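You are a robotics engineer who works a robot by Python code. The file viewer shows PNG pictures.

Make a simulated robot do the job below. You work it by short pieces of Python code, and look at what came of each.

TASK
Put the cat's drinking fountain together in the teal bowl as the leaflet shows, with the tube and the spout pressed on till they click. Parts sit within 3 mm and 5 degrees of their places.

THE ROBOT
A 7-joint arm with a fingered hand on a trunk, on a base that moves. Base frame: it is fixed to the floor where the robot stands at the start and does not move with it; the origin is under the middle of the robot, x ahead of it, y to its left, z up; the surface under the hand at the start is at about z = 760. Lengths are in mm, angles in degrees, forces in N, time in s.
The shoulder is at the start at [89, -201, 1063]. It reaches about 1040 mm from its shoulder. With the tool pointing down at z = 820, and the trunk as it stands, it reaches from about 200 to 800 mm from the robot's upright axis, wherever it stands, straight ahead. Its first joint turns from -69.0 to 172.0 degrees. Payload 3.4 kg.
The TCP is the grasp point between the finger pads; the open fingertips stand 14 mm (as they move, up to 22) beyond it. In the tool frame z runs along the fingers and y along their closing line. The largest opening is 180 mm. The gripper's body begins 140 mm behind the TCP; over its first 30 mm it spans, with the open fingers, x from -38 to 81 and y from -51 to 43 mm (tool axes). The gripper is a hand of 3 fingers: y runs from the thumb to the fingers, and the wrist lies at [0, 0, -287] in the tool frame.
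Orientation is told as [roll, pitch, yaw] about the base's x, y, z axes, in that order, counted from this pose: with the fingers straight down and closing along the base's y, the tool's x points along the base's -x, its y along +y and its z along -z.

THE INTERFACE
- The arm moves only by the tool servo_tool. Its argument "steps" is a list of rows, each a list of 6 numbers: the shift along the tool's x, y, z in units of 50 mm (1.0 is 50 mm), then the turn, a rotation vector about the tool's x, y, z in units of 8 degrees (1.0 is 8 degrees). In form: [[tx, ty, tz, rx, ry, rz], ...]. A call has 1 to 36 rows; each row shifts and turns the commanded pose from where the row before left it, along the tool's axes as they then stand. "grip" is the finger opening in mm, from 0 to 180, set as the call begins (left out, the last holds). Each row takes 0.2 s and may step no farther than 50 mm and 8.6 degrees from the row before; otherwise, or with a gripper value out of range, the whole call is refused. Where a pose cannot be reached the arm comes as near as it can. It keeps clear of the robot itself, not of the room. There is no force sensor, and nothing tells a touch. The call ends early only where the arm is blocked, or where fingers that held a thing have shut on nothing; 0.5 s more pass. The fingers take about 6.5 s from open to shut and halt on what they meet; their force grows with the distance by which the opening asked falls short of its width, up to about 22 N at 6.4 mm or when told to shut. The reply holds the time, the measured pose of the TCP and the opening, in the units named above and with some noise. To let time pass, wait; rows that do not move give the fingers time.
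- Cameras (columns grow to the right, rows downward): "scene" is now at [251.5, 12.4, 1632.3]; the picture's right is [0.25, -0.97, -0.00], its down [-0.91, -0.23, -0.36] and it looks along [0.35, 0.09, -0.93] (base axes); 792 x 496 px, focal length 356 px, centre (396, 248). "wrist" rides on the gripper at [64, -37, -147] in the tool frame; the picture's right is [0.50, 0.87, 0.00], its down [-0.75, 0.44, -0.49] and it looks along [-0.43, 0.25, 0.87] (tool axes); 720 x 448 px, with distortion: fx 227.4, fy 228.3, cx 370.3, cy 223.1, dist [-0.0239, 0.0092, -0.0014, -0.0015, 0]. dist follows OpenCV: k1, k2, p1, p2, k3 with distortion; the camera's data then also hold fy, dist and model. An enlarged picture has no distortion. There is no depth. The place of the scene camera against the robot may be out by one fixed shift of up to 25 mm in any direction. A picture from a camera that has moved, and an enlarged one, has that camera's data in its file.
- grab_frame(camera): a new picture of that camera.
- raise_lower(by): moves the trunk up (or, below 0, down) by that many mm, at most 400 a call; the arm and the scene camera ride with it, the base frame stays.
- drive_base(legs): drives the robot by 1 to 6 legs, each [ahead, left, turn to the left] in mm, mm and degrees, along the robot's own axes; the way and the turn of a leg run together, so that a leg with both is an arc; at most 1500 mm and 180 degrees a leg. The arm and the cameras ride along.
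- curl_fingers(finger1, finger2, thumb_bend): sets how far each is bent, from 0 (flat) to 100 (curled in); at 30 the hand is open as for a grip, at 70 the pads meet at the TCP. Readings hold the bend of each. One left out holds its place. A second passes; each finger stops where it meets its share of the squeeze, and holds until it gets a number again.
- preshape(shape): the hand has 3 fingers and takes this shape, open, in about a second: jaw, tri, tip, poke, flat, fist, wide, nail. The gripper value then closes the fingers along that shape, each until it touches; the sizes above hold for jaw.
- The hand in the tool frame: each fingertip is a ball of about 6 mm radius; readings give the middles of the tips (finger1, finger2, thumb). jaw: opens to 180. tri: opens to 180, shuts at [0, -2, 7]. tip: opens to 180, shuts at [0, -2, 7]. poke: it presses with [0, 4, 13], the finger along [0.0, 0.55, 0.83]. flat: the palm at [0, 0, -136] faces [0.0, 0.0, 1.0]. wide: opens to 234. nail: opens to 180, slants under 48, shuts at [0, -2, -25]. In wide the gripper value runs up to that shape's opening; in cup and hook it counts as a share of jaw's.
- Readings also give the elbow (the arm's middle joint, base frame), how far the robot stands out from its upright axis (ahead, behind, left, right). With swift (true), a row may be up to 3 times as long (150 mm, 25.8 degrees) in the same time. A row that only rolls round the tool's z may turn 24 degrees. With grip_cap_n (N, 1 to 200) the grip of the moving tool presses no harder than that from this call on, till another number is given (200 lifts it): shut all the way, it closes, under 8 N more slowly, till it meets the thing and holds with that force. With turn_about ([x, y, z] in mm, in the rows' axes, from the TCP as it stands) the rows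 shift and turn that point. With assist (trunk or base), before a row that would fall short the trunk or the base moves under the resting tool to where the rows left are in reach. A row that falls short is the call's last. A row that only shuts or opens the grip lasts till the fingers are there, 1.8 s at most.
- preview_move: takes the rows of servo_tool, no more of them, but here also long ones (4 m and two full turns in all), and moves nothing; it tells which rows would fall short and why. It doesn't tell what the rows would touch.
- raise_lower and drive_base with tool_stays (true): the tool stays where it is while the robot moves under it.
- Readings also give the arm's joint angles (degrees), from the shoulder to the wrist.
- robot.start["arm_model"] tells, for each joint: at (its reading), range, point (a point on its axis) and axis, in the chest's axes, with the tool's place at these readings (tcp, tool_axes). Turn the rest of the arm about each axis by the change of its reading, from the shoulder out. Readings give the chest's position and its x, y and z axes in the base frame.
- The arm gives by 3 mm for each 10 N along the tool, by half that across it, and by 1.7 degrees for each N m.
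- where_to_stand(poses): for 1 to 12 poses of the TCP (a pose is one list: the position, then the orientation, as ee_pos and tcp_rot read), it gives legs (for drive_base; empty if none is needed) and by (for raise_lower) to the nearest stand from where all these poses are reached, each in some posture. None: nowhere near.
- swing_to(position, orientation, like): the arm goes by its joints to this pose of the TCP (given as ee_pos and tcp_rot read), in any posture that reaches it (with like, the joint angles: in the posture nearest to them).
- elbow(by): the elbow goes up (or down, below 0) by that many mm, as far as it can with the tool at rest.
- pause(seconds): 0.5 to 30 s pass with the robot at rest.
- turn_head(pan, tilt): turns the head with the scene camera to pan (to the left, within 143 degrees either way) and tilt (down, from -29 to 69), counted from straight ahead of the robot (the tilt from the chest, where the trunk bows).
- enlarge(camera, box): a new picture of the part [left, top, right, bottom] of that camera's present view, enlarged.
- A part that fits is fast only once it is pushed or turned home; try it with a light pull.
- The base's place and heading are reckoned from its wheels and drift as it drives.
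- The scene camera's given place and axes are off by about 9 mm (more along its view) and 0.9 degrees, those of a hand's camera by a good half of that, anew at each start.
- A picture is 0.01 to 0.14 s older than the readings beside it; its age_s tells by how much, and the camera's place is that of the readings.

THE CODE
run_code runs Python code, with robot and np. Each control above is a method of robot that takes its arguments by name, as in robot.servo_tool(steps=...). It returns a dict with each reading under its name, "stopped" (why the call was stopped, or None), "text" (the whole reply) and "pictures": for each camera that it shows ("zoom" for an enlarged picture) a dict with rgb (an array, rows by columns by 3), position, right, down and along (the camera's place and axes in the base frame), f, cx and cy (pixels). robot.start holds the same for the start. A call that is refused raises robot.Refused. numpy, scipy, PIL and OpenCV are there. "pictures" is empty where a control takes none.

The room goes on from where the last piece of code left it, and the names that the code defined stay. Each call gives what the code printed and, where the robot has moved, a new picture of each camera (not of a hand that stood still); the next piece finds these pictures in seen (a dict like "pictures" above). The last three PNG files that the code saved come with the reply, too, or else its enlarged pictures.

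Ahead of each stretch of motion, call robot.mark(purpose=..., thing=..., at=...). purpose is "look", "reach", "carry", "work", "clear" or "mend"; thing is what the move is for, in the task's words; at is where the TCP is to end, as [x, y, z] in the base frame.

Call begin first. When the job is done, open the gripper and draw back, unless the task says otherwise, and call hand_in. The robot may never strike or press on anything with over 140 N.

Request:
begin()

```text
The code runs in /workdir/runs/start0.
clock: 0.0
ee_pos: [524.5, -22.2, 1096.8]
tcp_rot: [0.1, -0.1, 0.0]
opening: 180.2
shape: jaw
bend: [30.0, 30.0, 30.0]
fingertips: [[82.8, 48.2, 7.3], [-82.0, 48.0, 6.7], [0.2, -95.9, 7.2]]
joint angles: [127.4, 24.0, -67.4, 101.2, 120.4, -115.1, -1.5]
elbow: [414.5, -326.9, 1221.0]
trunk travel left (down, up): [-174.0, 369.0]
robot x, y, heading: [1.9, 4.5, 0.1]
stands out: [616.0, 255.0, 237.0, 410.0]
chest position: [73.8, -2.4, 1067.5]
chest axes: [[0.9715, 0.0007, -0.2369], [0.0, 1.0, 0.0029], [0.2369, -0.0028, 0.9715]]
head pan, tilt: [14.2, 68.8]
at 0 s; pictures: scene, wrist
```

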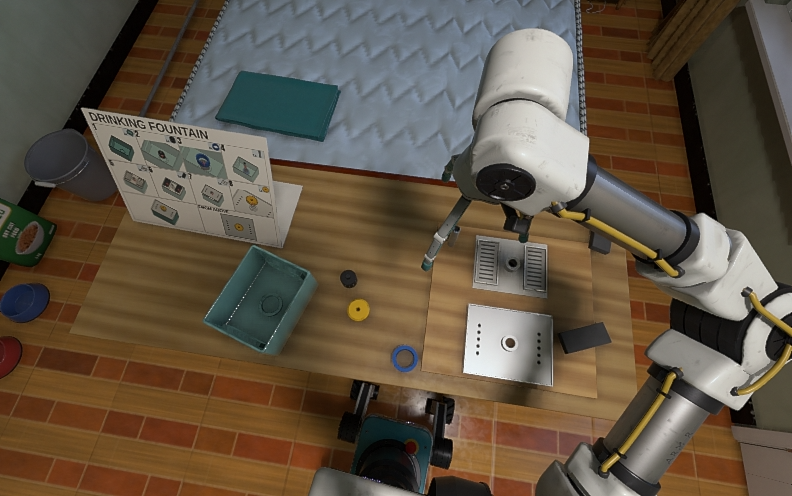

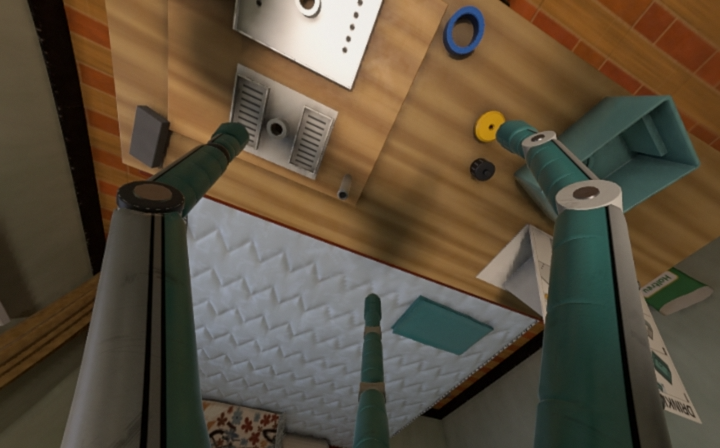

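```python
from PIL import Image
import cv2
print(robot.start.keys())
for k,v in robot.start.items():
    if k not in('pictures',): print(k,v)
def save(p,n): Image.fromarray(p['rgb']).save(n)
z=robot.enlarge(camera='scene',box=[75,100,305,255]); p=z['pictures']['zoom']; print({k:v for k,v in p.items() if k!='rgb'},p['rgb'].shape); save(p,'a.png')
z=robot.enlarge(camera='scene',box=[85,115,195,185]); save(z['pictures']['zoom'],'b.png')
z=robot.enlarge(camera='scene',box=[170,130,280,200]); save(z['pictures']['zoom'],'c.png')
```

```text
dict_keys(['stopped', 'text', 'clock', 'ee_pos', 'tcp_rot', 'opening', 'shape', 'bend', 'fingertips', 'joint angles', 'elbow', 'trunk travel left (down, up)', 'robot x, y, heading', 'stands out', 'chest position', 'chest axes', 'head pan, tilt', 'pictures', 'arm_model'])
stopped None
text clock: 0.0
ee_pos: [524.5, -22.2, 1096.8]
tcp_rot: [0.1, -0.1, 0.0]
opening: 180.2
shape: jaw
bend: [30.0, 30.0, 30.0]
fingertips: [[82.8, 48.2, 7.3], [-82.0, 48.0, 6.7], [0.2, -95.9, 7.2]]
joint angles: [127.4, 24.0, -67.4, 101.2, 120.4, -115.1, -1.5]
elbow: [414.5, -326.9, 1221.0]
trunk travel left (down, up): [-174.0, 369.0]
robot x, y, heading: [1.9, 4.5, 0.1]
stands out: [616.0, 255.0, 237.0, 410.0]
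chest position: [73.8, -2.4, 1067.5]
chest axes: [[0.9715, 0.0007, -0.2369], [0.0, 1.0, 0.0029], [0.2369, -0.0028, 0.9715]]
head pan, tilt: [14.2, 68.8]
clock 0.0
ee_pos [524.5, -22.2, 1096.8]
tcp_rot [0.1, -0.1, 0.0]
opening 180.2
shape jaw
bend [30.0, 30.0, 30.0]
fingertips [[82.8, 48.2, 7.3], [-82.0, 48.0, 6.7], [0.2, -95.9, 7.2]]
joint angles [127.4, 24.0, -67.4, 101.2, 120.4, -115.1, -1.5]
elbow [414.5, -326.9, 1221.0]
trunk travel left (down, up) [-174.0, 369.0]
robot x, y, heading [1.9, 4.5, 0.1]
stands out [616.0, 255.0, 237.0, 410.0]
chest position [73.8, -2.4, 1067.5]
chest axes [[0.9715, 0.0007, -0.2369], [0.0, 1.0, 0.0029], [0.2369, -0.0028, 0.9715]]
head pan, tilt [14.2, 68.8]
arm_model {'at': [127.43, 24.01, -67.36, 101.17, 120.41, -115.12, -1.45], 'range': [[-66.0, 170.0], [-23.0, 147.0], [-147.0, 147.0], [2.0, 144.0], [-164.0, 164.0], [-115.0, 115.0], [-172.0, 172.0]], 'point': [[15.1, -123.0, 0.1], [15.0, -197.9, 0.3], [98.4, -244.7, 64.9], [295.1, -326.9, 232.7], [309.3, -231.3, 300.7], [354.7, -13.9, 416.4], [367.9, -14.2, 363.1]], 'axis': [[-0.0007, -1.0, 0.0028], [0.6113, -0.0027, -0.7914], [0.7227, -0.4058, 0.5595], [-0.6884, -0.3493, 0.6357], [-0.0786, 0.9072, 0.4133], [0.9703, -0.0255, 0.2405], [0.2404, -0.0049, -0.9707]], 'slides': [False, False, False, False, False, False, False], 'tcp': [423.8, -15.3, 137.7], 'tool_axes': [[-0.9707, 0.0001, -0.2404], [0.0013, 1.0, -0.0048], [0.2404, -0.0049, -0.9707]]}
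{'position': array([ 251.5,   12.4, 1632.3]), 'right': array([ 0.2454, -0.9694, -0.0039]), 'down': array([-0.9052, -0.2277, -0.359 ]), 'along': array([ 0.3471,  0.0916, -0.9333]), 'f': 1137.8, 'cx': 1055.2, 'cy': 473.6, 'age_s': 0.024} (496, 792, 3)
at 0 s; pictures: a.png, b.png, c.png
```

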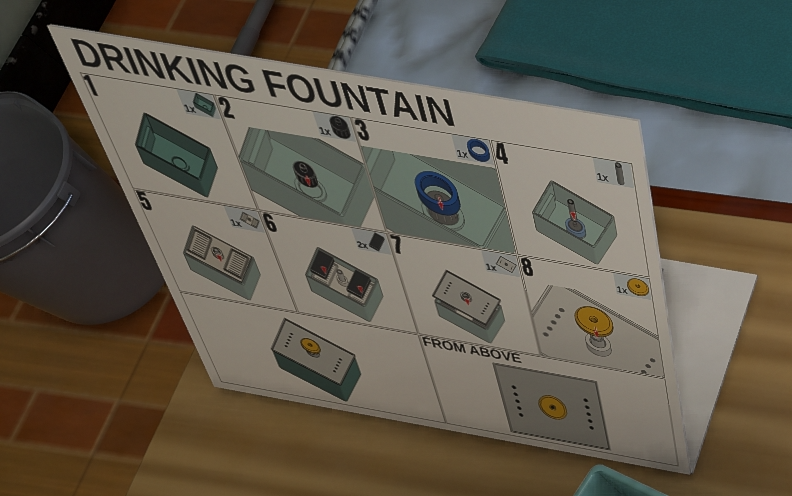

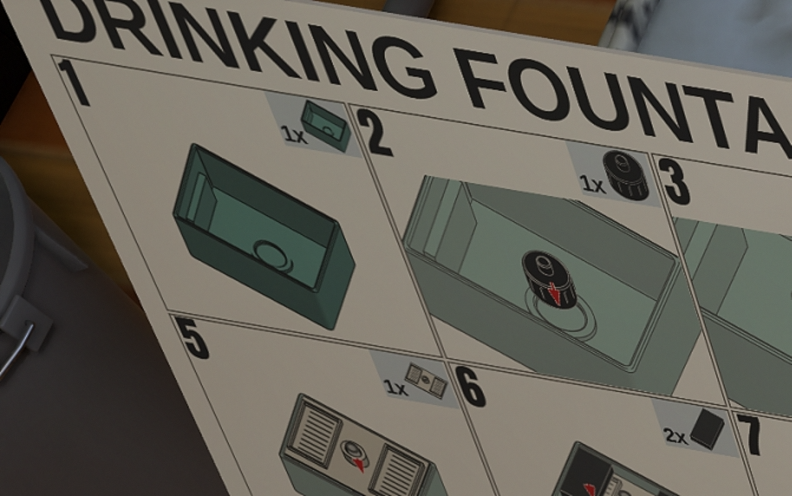

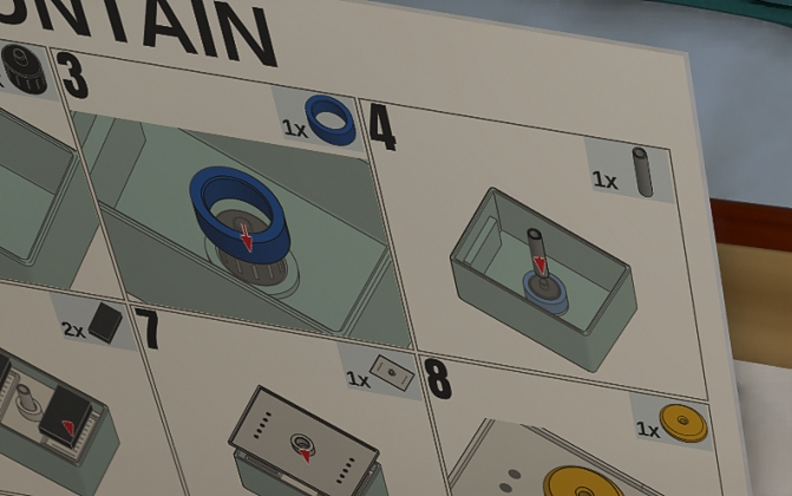

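```python
Z={}
def zoom(cam,box,n):
    z=robot.enlarge(camera=cam,box=box); p=z['pictures']['zoom']; save(p,n+'.png'); Z[n]=p; return p
zoom('scene',[110,155,200,210],'a');zoom('scene',[190,170,280,226],'b');zoom('scene',[140,190,270,250],'c')
```

```text
at 0 s; pictures: a.png, b.png, c.png
```

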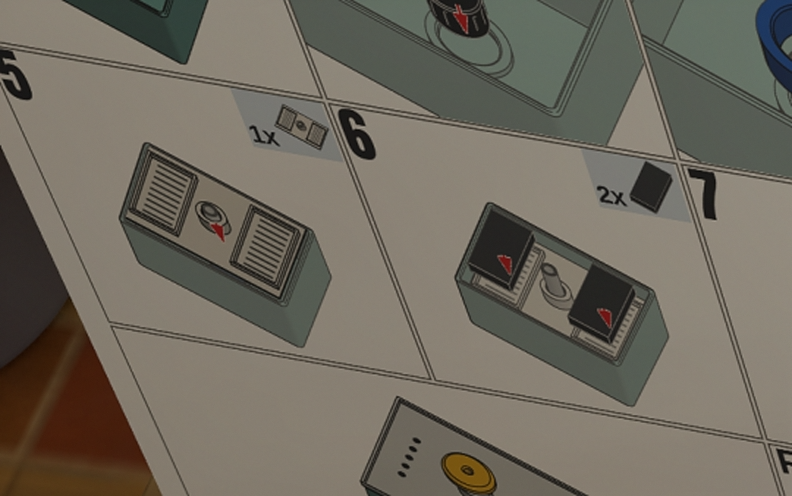

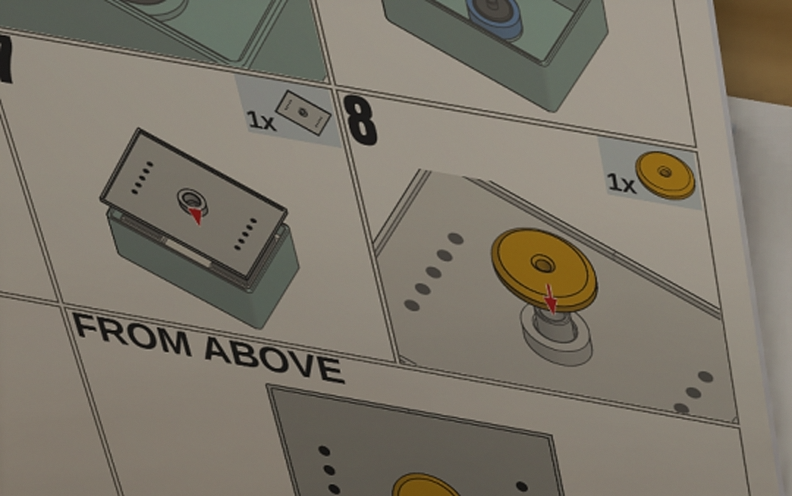

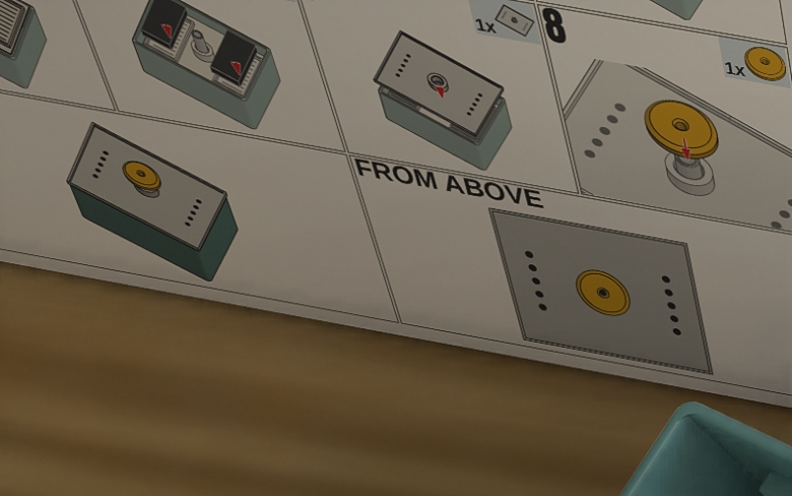

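```python
zoom('scene',[185,240,375,360],'bowl');zoom('scene',[320,260,420,325],'pump');zoom('scene',[365,330,445,380],'ring')
```

```text
at 0 s; pictures: bowl.png, pump.png, ring.png
```

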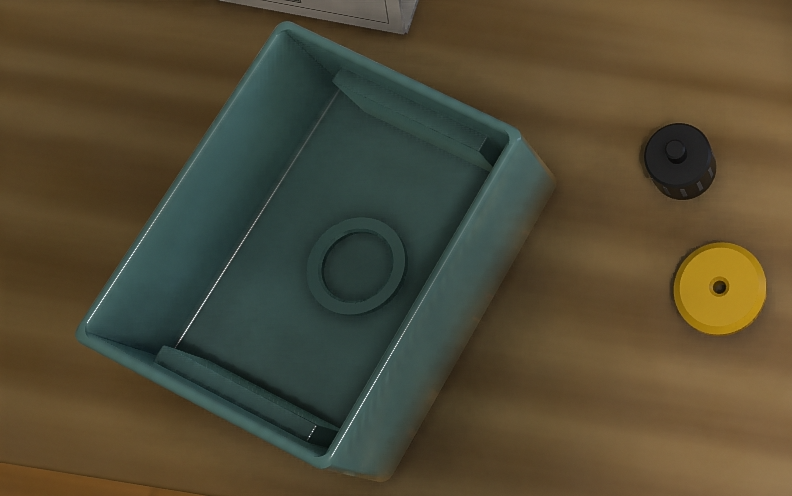

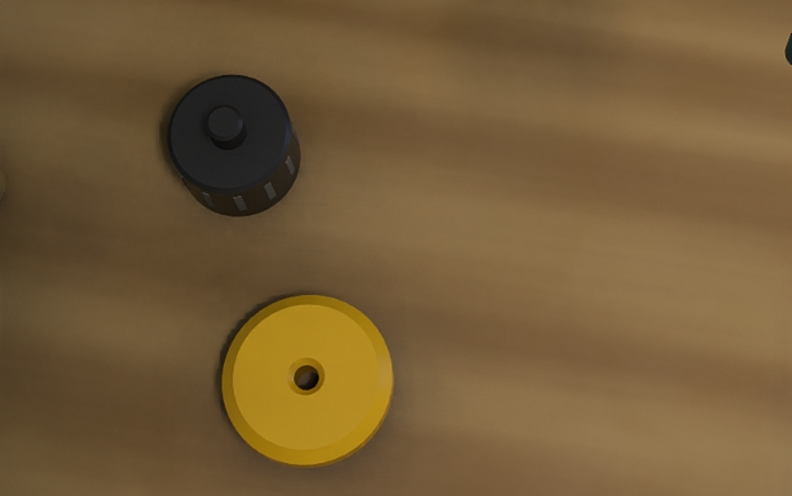

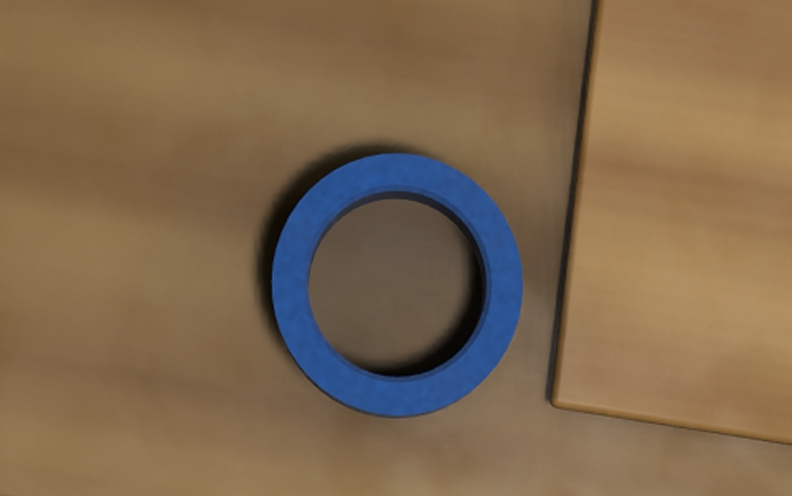

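```python
zoom('scene',[430,210,570,305],'tray');zoom('scene',[450,295,620,395],'lid');zoom('wrist',[110,40,380,210],'wtray')
```

```text
at 0 s; pictures: tray.png, lid.png, wtray.png
```

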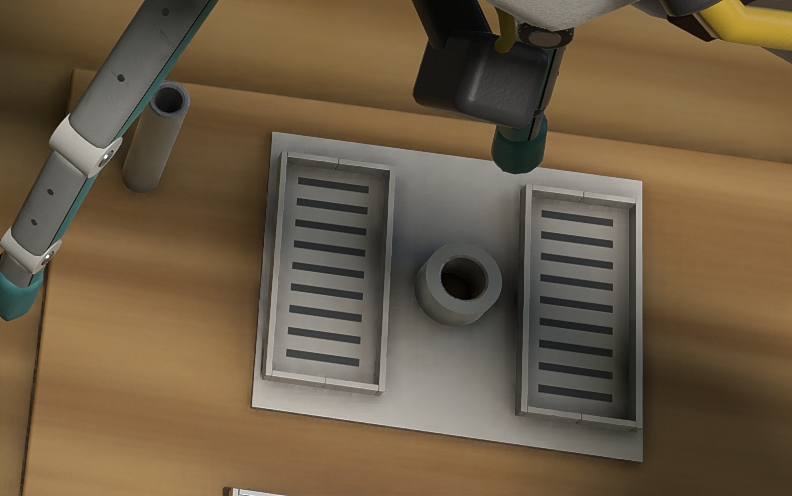

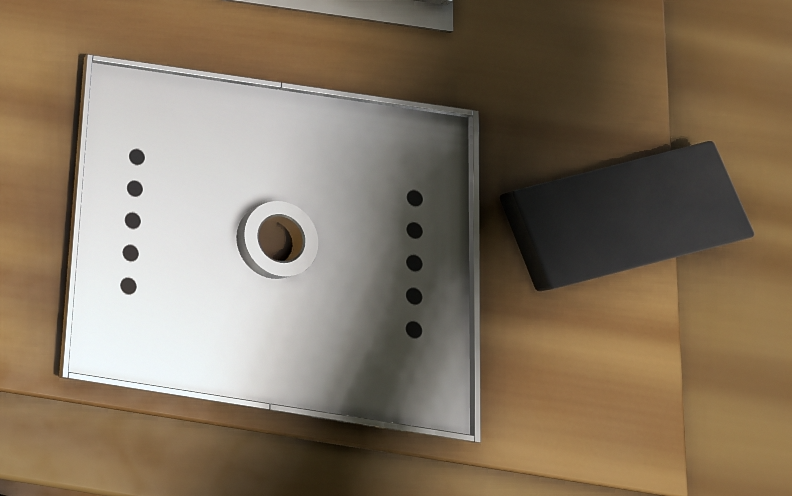

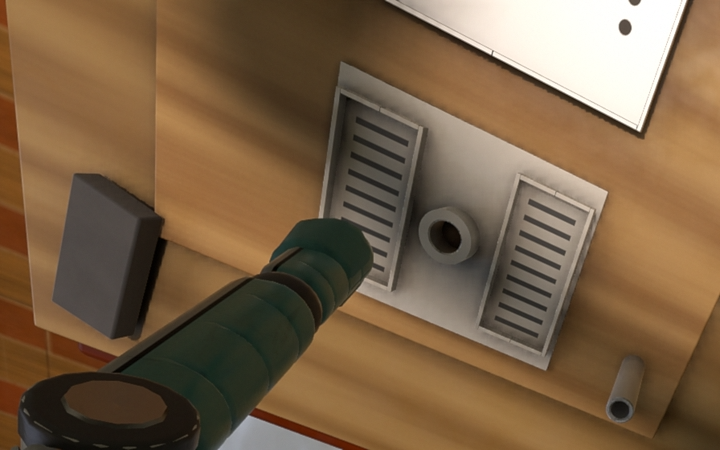

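```python
zoom('wrist',[440,95,560,190],'wpump');zoom('wrist',[505,80,715,230],'wbowl');zoom('wrist',[420,0,520,65],'wring')
for n in ['wpump','wbowl','wring','wtray']: print({k:v for k,v in Z[n].items() if k!='rgb'})
print({k:v for k,v in robot.start['pictures']['wrist'].items() if k!='rgb'})
```

```text
{'position': array([ 460.5,  -57.8, 1243.8]), 'right': array([-0.5005,  0.8657,  0.001 ]), 'down': array([0.7535, 0.4351, 0.4928]), 'along': array([ 0.4262,  0.2474, -0.8702]), 'f': 1062.7, 'cx': -254.7, 'cy': 604.1, 'age_s': 0.019}
{'position': array([ 460.5,  -57.8, 1243.8]), 'right': array([-0.5005,  0.8657,  0.001 ]), 'down': array([0.7535, 0.4351, 0.4928]), 'along': array([ 0.4262,  0.2474, -0.8702]), 'f': 672.8, 'cx': -357.6, 'cy': 427.1, 'age_s': 0.019}
{'position': array([ 460.5,  -57.8, 1243.8]), 'right': array([-0.5005,  0.8657,  0.001 ]), 'down': array([0.7535, 0.4351, 0.4928]), 'along': array([ 0.4262,  0.2474, -0.8702]), 'f': 1542.9, 'cx': -327.9, 'cy': 1526.4, 'age_s': 0.019}
{'position': array([ 460.5,  -57.8, 1243.8]), 'right': array([-0.5005,  0.8657,  0.001 ]), 'down': array([0.7535, 0.4351, 0.4928]), 'along': array([ 0.4262,  0.2474, -0.8702]), 'f': 597.6, 'cx': 692.3, 'cy': 483.6, 'age_s': 0.019}
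{'position': array([ 460.5,  -57.8, 1243.8]), 'right': array([-0.5005,  0.8657,  0.001 ]), 'down': array([0.7535, 0.4351, 0.4928]), 'along': array([ 0.4262,  0.2474, -0.8702]), 'f': 227.4, 'cx': 370.3, 'cy': 223.1, 'fy': 228.3, 'dist': array([-0.0239,  0.0092, -0.0014, -0.0015,  0.    ]), 'model': 'radial', 'age_s': 0.019}
at 0 s; pictures: wpump.png, wbowl.png, wring.png
```

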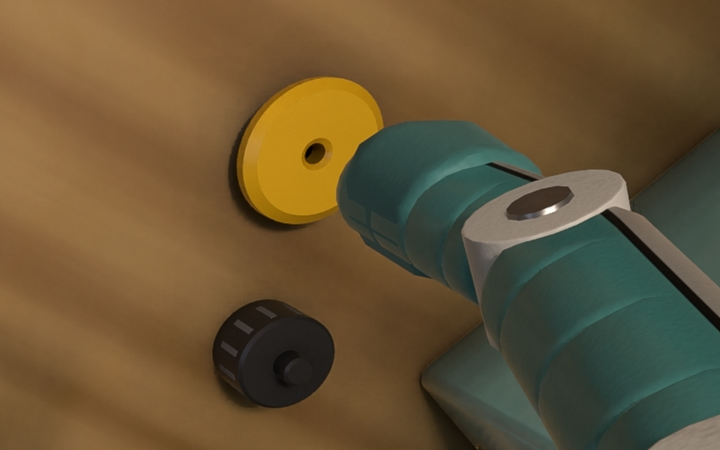

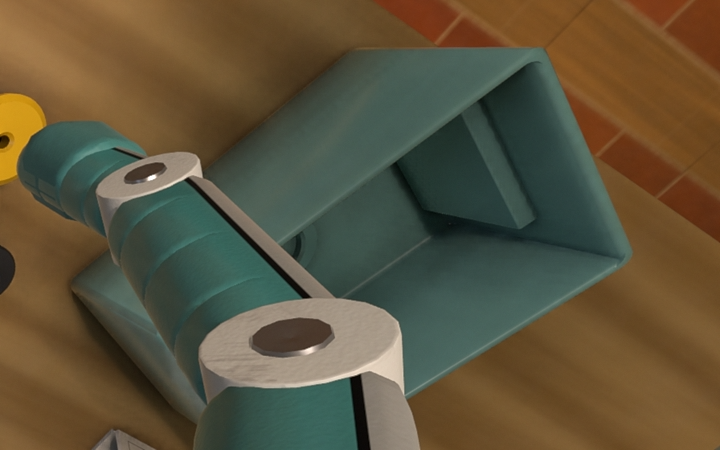

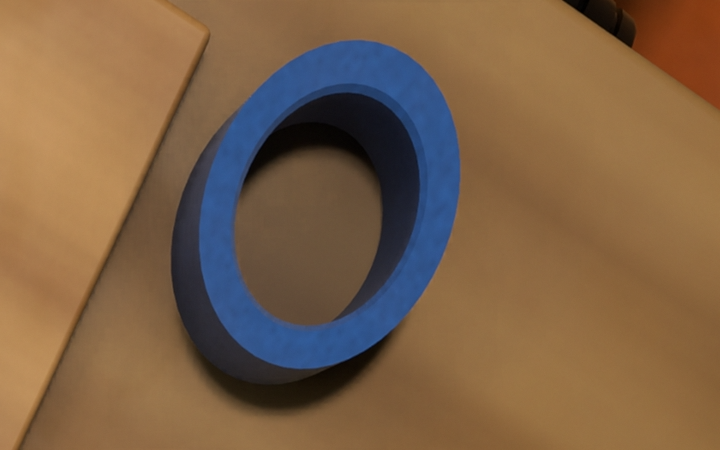

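```python
zoom('scene',[545,310,625,360],'pad1');zoom('scene',[560,215,640,265],'pad2');zoom('scene',[425,215,489,255],'tube')
```

```text
at 0 s; pictures: pad1.png, pad2.png, tube.png
```

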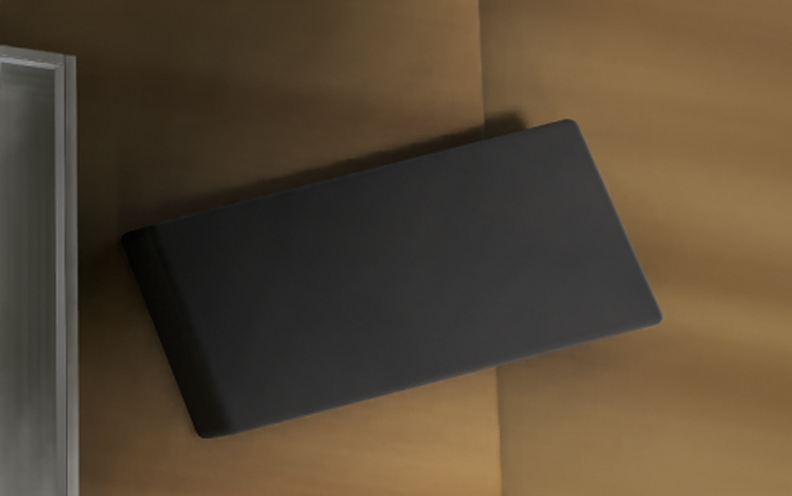

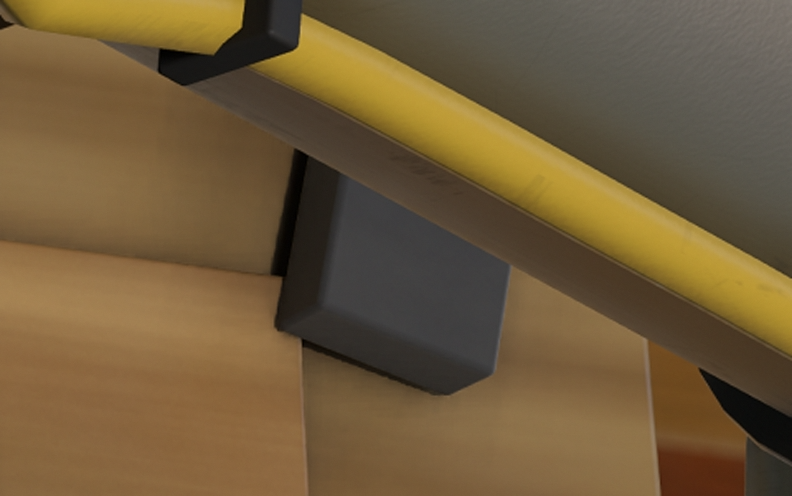

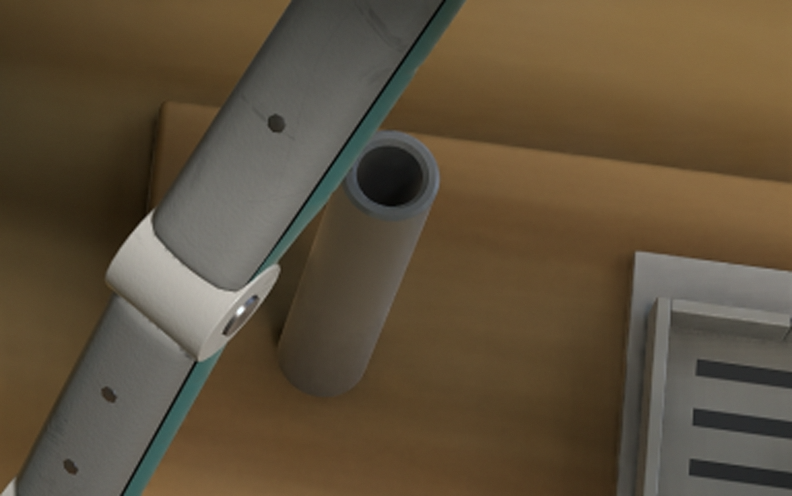

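```python
from scipy.spatial.transform import Rotation as Rot
from scipy.optimize import least_squares
np.set_printoptions(precision=1,suppress=True,linewidth=150)
def ray(p,u,v):
    if 'dist' in p:
        K=np.array([[p['f'],0,p['cx']],[0,p['fy'],p['cy']],[0,0,1]])
        x,y=cv2.undistortPoints(np.array([[[u,v]]],float),K,np.array(p['dist']))[0,0]
    else: x,y=(u-p['cx'])/p['f'],(v-p['cy'])/p['f']
    d=np.array(p['along'])+x*np.array(p['right'])+y*np.array(p['down'])
    return np.array(p['position'],float),d/np.linalg.norm(d)
def onz(p,u,v,z):
    o,d=ray(p,u,v); return o+d*(z-o[2])/d[2]
def tri(obs):
    A=np.zeros((3,3));b=np.zeros(3);rs=[]
    for p,u,v in obs:
        o,d=ray(p,u,v);M=np.eye(3)-np.outer(d,d);A+=M;b+=M@o;rs.append((o,M))
    x=np.linalg.solve(A,b); return x,[round(float(np.linalg.norm(M@(x-o))),1) for o,M in rs]
pairs={'spout':[('pump',306,376),('wpump',317,154)],
'nip':[('pump',225,123),('wpump',297,372)],
'pumptop':[('pump',230,133),('wpump',287,363)],
'ring':[('ring',397,284),('wring',329,205)],
'boardc':[('ring',553,404),('wring',209,33)],
'trayNL':[('tray',252,406),('wtray',608,191)],
'trayNR':[('tray',643,461),('wtray',341,62)],
'trayFL':[('tray',272,132),('wtray',548,370)],
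'traytop':[('tray',464,278),('wtray',444,236)],
'tubetop':[('tube',392,175),('wtray',620,410)],
'lidFL':[('lid',87,55),('wtray',641,133)],
'bowlNL':[('bowl',79,337),('wbowl',631,259)],
'bowlNR':[('bowl',326,467),('wbowl',540,52)],
'pad2a':[('pad2',277,326),('wtray',163,219)],
}
for k,o in pairs.items(): print(k,*tri([(Z[n],u,v) for n,u,v in o]))
zoom('scene',[405,235,461,275],'f1');zoom('scene',[495,215,551,255],'f2');zoom('scene',[420,150,484,190],'f3')
```

```text
spout [391.8 144.5 819.6] [7.3, 7.3]
nip [456.1 185.  842.4] [6.4, 6.4]
pumptop [455.5 184.4 833.6] [6.3, 6.3]
ring [311.6  16.6 809. ] [8.2, 8.2]
boardc [295.8 -23.  788. ] [8.9, 8.9]
trayNL [ 508.5 -100.6  802.7] [8.5, 8.5]
trayNR [ 544.4 -305.7  726.8] [6.9, 6.9]
trayFL [581.4 -74.2 943.6] [5.1, 5.1]
traytop [ 611.2 -200.6  747.9] [7.7, 7.7]
tubetop [576.5 -31.9 960.5] [3.8, 3.8]
lidFL [468.1 -97.8 803.6] [9.1, 9.1]
bowlNL [277.8 438.6 889.7] [7.8, 7.8]
bowlNR [249.1 296.4 887.2] [8.5, 8.5]
pad2a [ 739.3 -427.1  679.4] [1.0, 1.0]
at 0 s; pictures: f1.png, f2.png, f3.png
```

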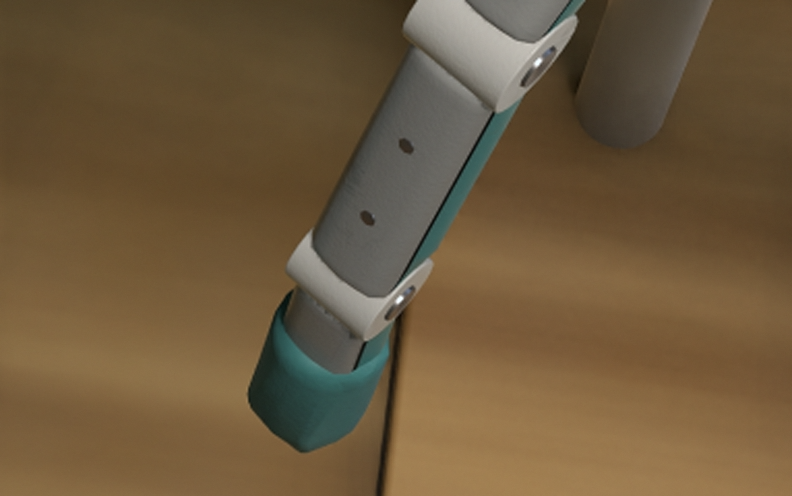

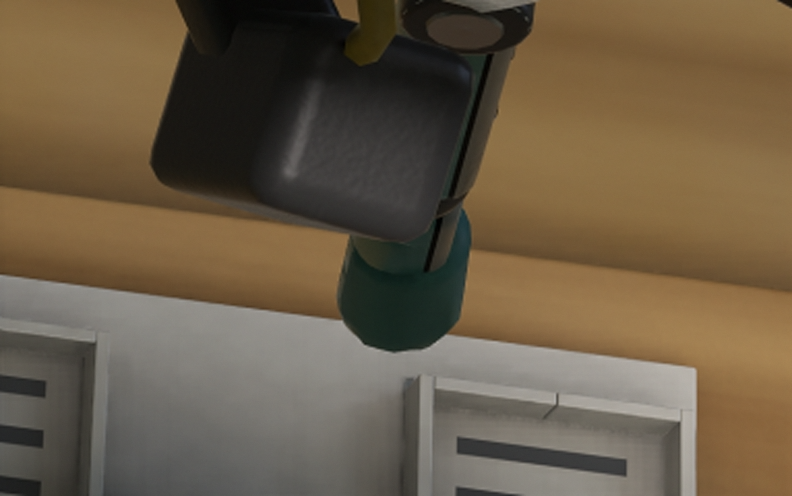

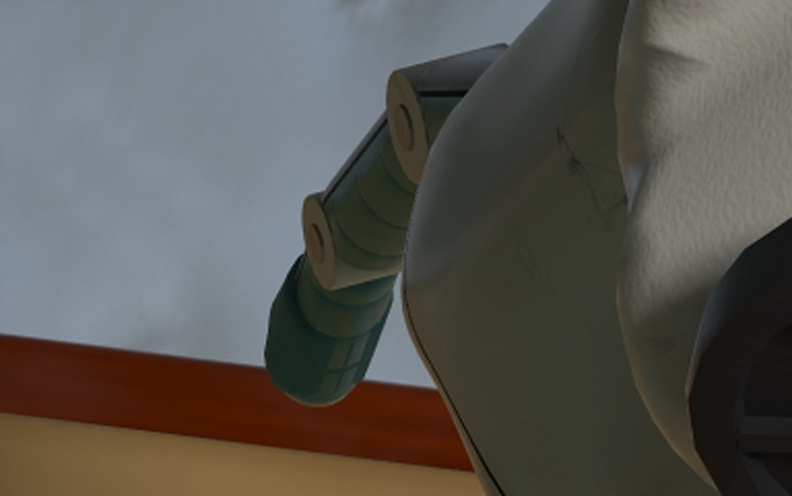

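```python
R0=np.diag([-1.,1,-1])
def Rof(rpy): return Rot.from_euler('xyz',rpy,degrees=True).as_matrix()@R0
def rpyof(R): return Rot.from_matrix(R@R0).as_euler('xyz',degrees=True)
def proj(p,X):
    X=np.atleast_2d(np.array(X,float))-np.array(p['position'])
    x=X@np.array(p['right'])/(X@np.array(p['along']));y=X@np.array(p['down'])/(X@np.array(p['along']))
    if 'dist' in p:
        k1,k2,p1,p2,k3=p['dist'];r2=x*x+y*y;k=1+k1*r2+k2*r2*r2
        x,y=x*k+2*p1*x*y+p2*(r2+2*x*x),y*k+p1*(r2+2*y*y)+2*p2*x*y
        return np.c_[p['cx']+p['f']*x,p['cy']+p['fy']*y]
    return np.c_[p['cx']+p['f']*x,p['cy']+p['f']*y]
s=robot.start
tips=np.array(s['ee_pos'])+np.array(s['fingertips'])@Rof(s['tcp_rot']).T
print(tips)
for n,i in (('f1',0),('f2',2),('f3',1)): print(n,proj(Z[n],tips[i]),Z[n]['f']/np.linalg.norm(tips[i]-Z[n]['position']))
print(proj(s['pictures']['wrist'],tips))
zoom('wrist',[475,105,571,165],'w1');zoom('wrist',[330,275,426,335],'w2');zoom('wrist',[180,105,276,165],'w3')
for n,i in (('w1',0),('w2',1),('w3',2)): print(n,proj(Z[n],tips[i]),Z[n]['f']/np.linalg.norm(tips[i]-Z[n]['position']))
r=robot.grab_frame(camera='wrist'); print(r['text'])
```

```text
[[ 441.7   26.  1089.4]
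 [ 606.5   25.8 1090.3]
 [ 524.3 -118.1 1089.4]]
f1 [[210.7 311.8]] 7.662571810132042
f2 [[284.1 242. ]] 7.0949133158269975
f3 [[235.2 306.8]] 6.78976927605294
[[495.5 140.3]
 [369.4 297.5]
 [240.3 139.1]]
w1 [[152.9 265.4]] 9.370592942473069
w2 [[294.6 166.9]] 7.397123019306053
w3 [[452.3 255.5]] 9.454125143174235
taken
at 0 s; pictures: w1.png, w2.png, w3.png
```

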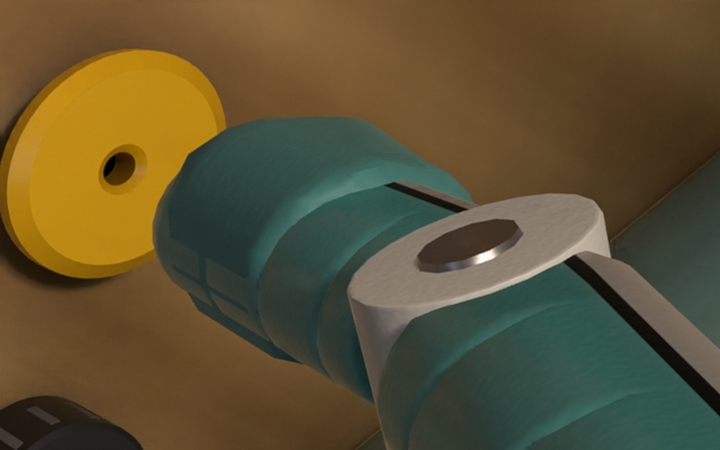

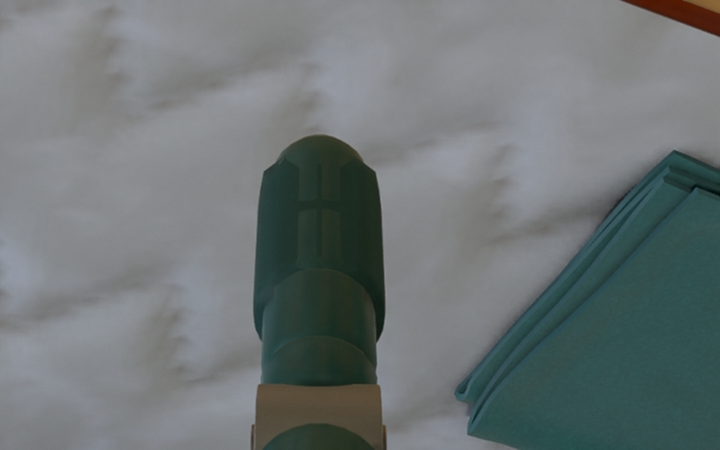

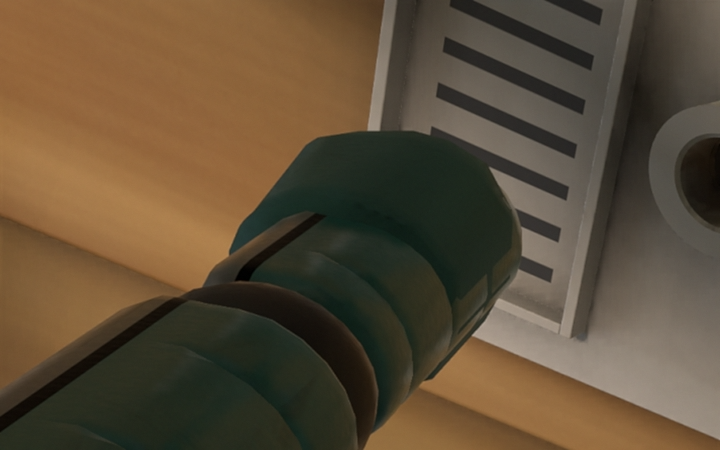

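```python
zoom('wrist',[270,0,400,95],'wlid');zoom('wrist',[380,210,560,360],'wtowel');zoom('scene',[205,60,365,260],'towel')
```

```text
at 0 s; pictures: wlid.png, wtowel.png, towel.png
```

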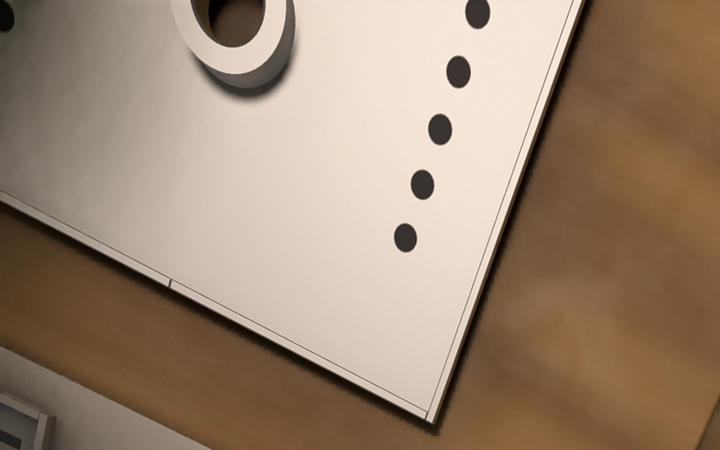

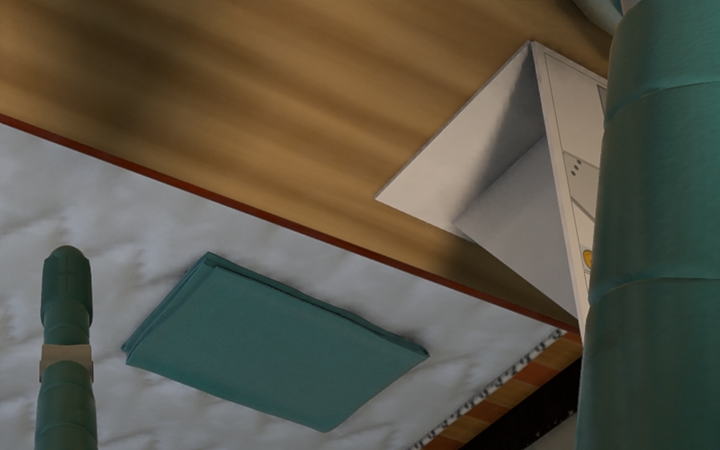

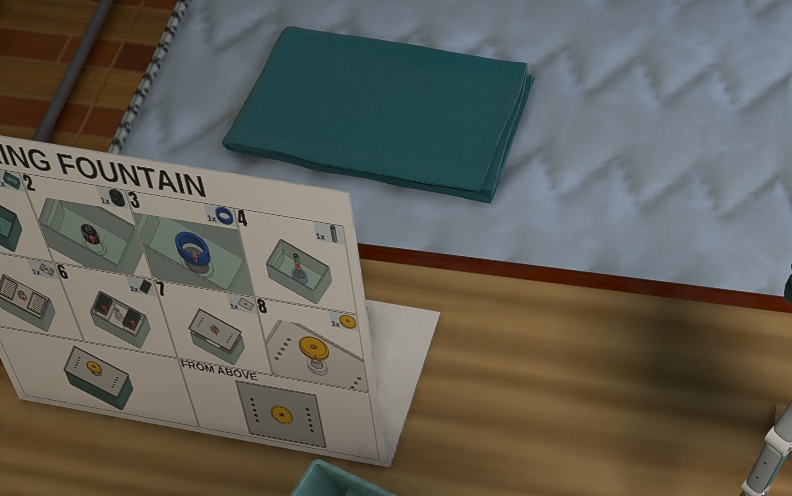

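```python
for n,p in Z.items(): p['cam']='wrist' if n.startswith('w') else 'scene'; p['t']=0
CUR={'r':robot.start}
def zoom(cam,box,n,sv=True):
    z=robot.enlarge(camera=cam,box=[int(round(b)) for b in box]); p=z['pictures']['zoom']; p['cam']=cam;p['t']=CUR['r']['clock']; Z[n]=p
    if sv: save(p,n+'.png')
    return p
CAL={'scene':np.zeros(6),'wrist':np.zeros(6)}
def cor(p,cal=None):
    c=(cal or CAL)[p['cam']]
    R=np.c_[p['right'],p['down'],p['along']]; U,_,V=np.linalg.svd(R);R=U@V
    q=dict(p); q['position']=np.array(p['position'])+R@c[:3]
    R2=R@Rot.from_rotvec(np.radians(c[3:])).as_matrix()
    q['right'],q['down'],q['along']=R2.T
    return q
pairs.update({'h1':[('lid',137,157),('wlid',405.5,237.5)],'h3':[('lid',133,220.5),('wlid',440,129)],'h5':[('lid',128.5,286),('wlid',477.5,12)],
'leafB':[('towel',440,311.5),('wtowel',375.5,198.5)],'leafF':[('towel',389,466),('wtowel',530,41)],
'tw1':[('towel',492,202),('wtowel',207,251)],'tw2':[('towel',223,145),('wtowel',429,355)],'tw3':[('towel',527,63),('wtowel',126,364)],
'boardFL':[('tube',165,102),('wtray',652,436)],'lidFL':[('lid',87,55),('wlid',433,423)],'lidFM':[('lid',282,82),('wlid',170,287)]})
tipobs=[('f1',308,403,0,12),('f2',400,305,2,12),('f3',315,364,1,10),('w1',222,225,0,15),('w2',320,181,1,6),('w3',452,232,2,15)]
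groups={'tray':['trayNL','trayNR','trayFL'],'h':['h1','h3','h5'],'board':['boardc','boardFL'],'leaf':['leafB','leafF'],'bowl':['bowlNL','bowlNR'],'lid':['lidFL','lidFM']}
names=list(pairs)
def unpack(x): return {'scene':x[:6],'wrist':x[6:12]},{n:x[12+3*i:15+3*i] for i,n in enumerate(names)}
def res(x):
    cal,P=unpack(x);r=[]
    C={n:cor(p,cal) for n,p in Z.items()}
    for n in names:
        for pn,u,v in pairs[n]:
            r+=list((proj(C[pn],P[n])[0]-[u,v])/(4 if n[:2] in('tw','bo','pa') else 1.5))
    for pn,u,v,i,sg in tipobs: r+=list((proj(C[pn],tips[i])[0]-[u,v])/sg)
    for g in groups.values():
        for a in g[1:]: r.append((P[a][2]-P[g[0]][2])/0.5)
    r.append((P['h3'][2]-P['trayNL'][2])/3); r.append((P['trayNL'][2]-P['boardc'][2]-3)/2); r.append((P['boardc'][2]-P['leafB'][2]-6)/6)
    r.append((P['leafB'][2]-760)/10)
    r+=list(cal['scene']/[12,12,14,.6,.6,.6])+list(cal['wrist']/[3,3,4,.35,.35,.35])
    return np.array(r)
x0=np.r_[np.zeros(12),np.concatenate([tri([(Z[a],u,v) for a,u,v in pairs[n]])[0] for n in names])]
so=least_squares(res,x0); cal,P=unpack(so.x); print(so.cost); np.set_printoptions(precision=2);print(cal)
sd=np.sqrt(np.diag(np.linalg.inv(so.jac.T@so.jac)));print(sd[:12])
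for i,n in enumerate(names): print(n,P[n],sd[12+3*i:15+3*i])
CAL=cal
for pn,u,v,i,sg in tipobs: print(pn,proj(cor(Z[pn]),tips[i])[0]-[u,v])
```

```text
9.984664811295836
{'scene': array([ -7.22, -12.88,   4.58,  -0.24,  -0.43,   0.46]), 'wrist': array([-1.71,  0.52,  5.9 ,  0.03, -0.32,  0.08])}
[3.42 3.34 4.63 0.28 0.3  0.23 1.05 1.03 1.03 0.25 0.26 0.22]
spout [398.24 161.29 788.57] [1.77 2.78 5.13]
nip [466.55 205.52 807.51] [1.67 3.14 4.92]
pumptop [465.98 205.04 797.99] [1.7  3.17 5.06]
ring [315.22  26.13 789.61] [2.14 1.83 5.03]
boardc [299.86 -14.57 773.02] [2.43 1.86 5.52]
trayNL [518.15 -95.76 777.18] [1.87 1.67 5.6 ]
trayNR [ 535.58 -275.89  777.14] [2.17 3.09 5.62]
trayFL [658.9  -81.75 777.18] [3.02 1.75 5.62]
traytop [ 595.12 -178.27  802.59] [ 5.13  3.98 13.92]
tubetop [622.97 -23.95 865.53] [3.73 1.26 7.85]
lidFL [474.82 -91.92 787.51] [1.57 1.57 6.15]
bowlNL [281.14 466.19 866.83] [3.23 6.48 5.1 ]
bowlNR [251.61 316.53 866.81] [3.13 4.71 5.1 ]
pad2a [ 693.75 -366.11  772.59] [ 7.06  7.28 13.67]
h1 [ 430.59 -126.23  780.9 ] [1.62 1.75 5.46]
h3 [ 398.94 -129.3   780.84] [1.72 1.8  5.47]
h5 [ 367.35 -132.22  780.93] [1.9  1.85 5.47]
leafB [698.02 412.41 768.39] [3.85 5.84 5.63]
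leafF [509.06 402.73 768.4 ] [2.46 5.66 5.63]
tw1 [1012.44  502.38  536.91] [21.18 18.58 28.25]
tw2 [1007.56  929.52  555.09] [16.83 25.36 21.47]
tw3 [1260.91  519.28  562.57] [29.58 19.32 27.97]
boardFL [671.71  20.6  773.01] [3.22 2.02 5.55]
lidFM [ 484.26 -190.35  787.53] [1.71 2.35 6.16]
f1 [ -3.93 -11.3 ]
f2 [-13.33   1.89]
f3 [2.44 2.16]
w1 [0.98 6.39]
w2 [-1.73 -1.76]
w3 [-8.01 -4.24]
at 0 s; pictures: none, as the robot has not moved
```

```python
np.set_printoptions(precision=1)
def O(n,u,v,z): return onz(cor(Z[n]),u,v,z)
def D(n,a,b,z): return round(float(np.linalg.norm(O(n,*a,z)-O(n,*b,z))),1)
print('pump d',D('pump',(169,133),(291,133),798),'nip',D('pump',(207,123),(244,123),807))
print('spout d',D('pump',(222,378),(393,378),785),D('pump',(233,378),(381,378),788),'hole',D('pump',(294,378),(319,378),788))
print('ring',D('ring',(272,284),(523,284),790),D('ring',(308,284),(486,284),790))
print('tube',D('tube',(345,175),(439,175),865),D('tube',(357,175),(424,175),865))
print('tray hub',D('tray',(427,278),(502,278),802),D('tray',(440,278),(488,278),802))
print('lid hub',D('lid',(244,238),(319,238),795),D('lid',(257,238),(305,238),795),O('lid',281,238,795))
print('lid',[O('lid',*a,787.5) for a in [(87,55),(479,111),(480,441),(62,377)]])
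print('bowl',[O('bowl',*a,867) for a in [(75,338),(328,472),(524,130),(282,18)]])
print('seat',O('bowl',357,265,778),D('bowl',(307,265),(407,265),778),D('bowl',(322,265),(393,265),778))
print('bowl bottom',O('bowl',556,178,768),O('bowl',388,482,768))
print('pad1',[O('pad1',*a,790) for a in [(155,226),(575,117),(664,322),(235,432)]],[O('pad1',*a,773) for a in [(120,235),(200,440)]])
print('well L',[O('tray',*a,787) for a in [(281,151),(396,166),(385,392),(266,377)]])
print('well R',[O('tray',*a,787) for a in [(526,184),(642,198),(642,428),(521,412)]])
# heights from side silhouettes
for nm,pn,c,r in [('pump','pump',P['pumptop'],19),('pump','wpump',P['pumptop'],19),('ring','wring',P['ring'],30),('tube','tube',P['tubetop'],9),('spout','wpump',P['spout'],25)]:
    pass
def circ(c,r,n=72):
    a=np.linspace(0,2*np.pi,n,endpoint=False); return np.array(c)+r*np.c_[np.cos(a),np.sin(a),0*a]
def draw(n,curves,out=None,gain=1.0,closed=True):
    p=cor(Z[n]);im=np.clip(255*(p['rgb']/255.)**(1/gain),0,255).astype(np.uint8).copy()
    cols=[(255,0,0),(0,255,0),(255,255,0),(255,0,255),(0,255,255),(255,128,0)]
    for i,c in enumerate(curves):
        uv=proj(p,c); cv2.polylines(im,[np.round(uv*16).astype(np.int32)],closed,cols[i%6],1,cv2.LINE_AA,4)
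    Image.fromarray(im).save((out or n+'_d')+'.png'); return im
c=P['pumptop'];draw('wpump',[circ(c,18),circ([*c[:2],768],18),circ([*P['spout'][:2],768],25),circ([*P['spout'][:2],785],25)],gain=1.5)
c=P['ring'];draw('wring',[circ(c,29),circ([*c[:2],768],29)])
c=P['tubetop'];draw('tube',[circ(c,8.5),circ([*c[:2],773],8.5)])
```

```text
pump d 39.1 nip 11.7
spout d 53.8 46.4 hole 7.8
ring 57.5 40.7
tube 17.8 12.7
tray hub 35.0 22.4
lid hub 36.5 23.4 [ 406.  -198.3  795. ]
lid [array([474.7, -92. , 787.5]), array([ 493.5, -289. ,  787.5]), array([ 336.7, -303.4,  787.5]), array([ 317.5, -107. ,  787.5])]
bowl [array([279.7, 467.2, 867. ]), array([248.5, 313.9, 867. ]), array([442.6, 275.8, 867. ]), array([472.8, 429.9, 867. ])]
seat [361.1 374.4 778. ] 59.3 42.1
bowl bottom [441.5 279.7 768. ] [249.8 316.3 768. ]
pad1 [array([ 457.2, -309.1,  790. ]), array([ 506.1, -402.5,  790. ]), array([ 463.1, -424.2,  790. ]), array([ 414.8, -330.5,  790. ])] [array([ 457. , -307.9,  773. ]), array([ 414.2, -329.9,  773. ])]
well L [array([645.5, -86.6, 787. ]), array([ 650.9, -142.3,  787. ]), array([ 536.6, -153.3,  787. ]), array([530.7, -98.3, 787. ])]
well R [array([ 656.3, -204.8,  787. ]), array([ 662.2, -260. ,  787. ]), array([ 547.7, -270.8,  787. ]), array([ 542.1, -215.8,  787. ])]
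at 0 s; pictures: wpump_d.png, wring_d.png, tube_d.png
```

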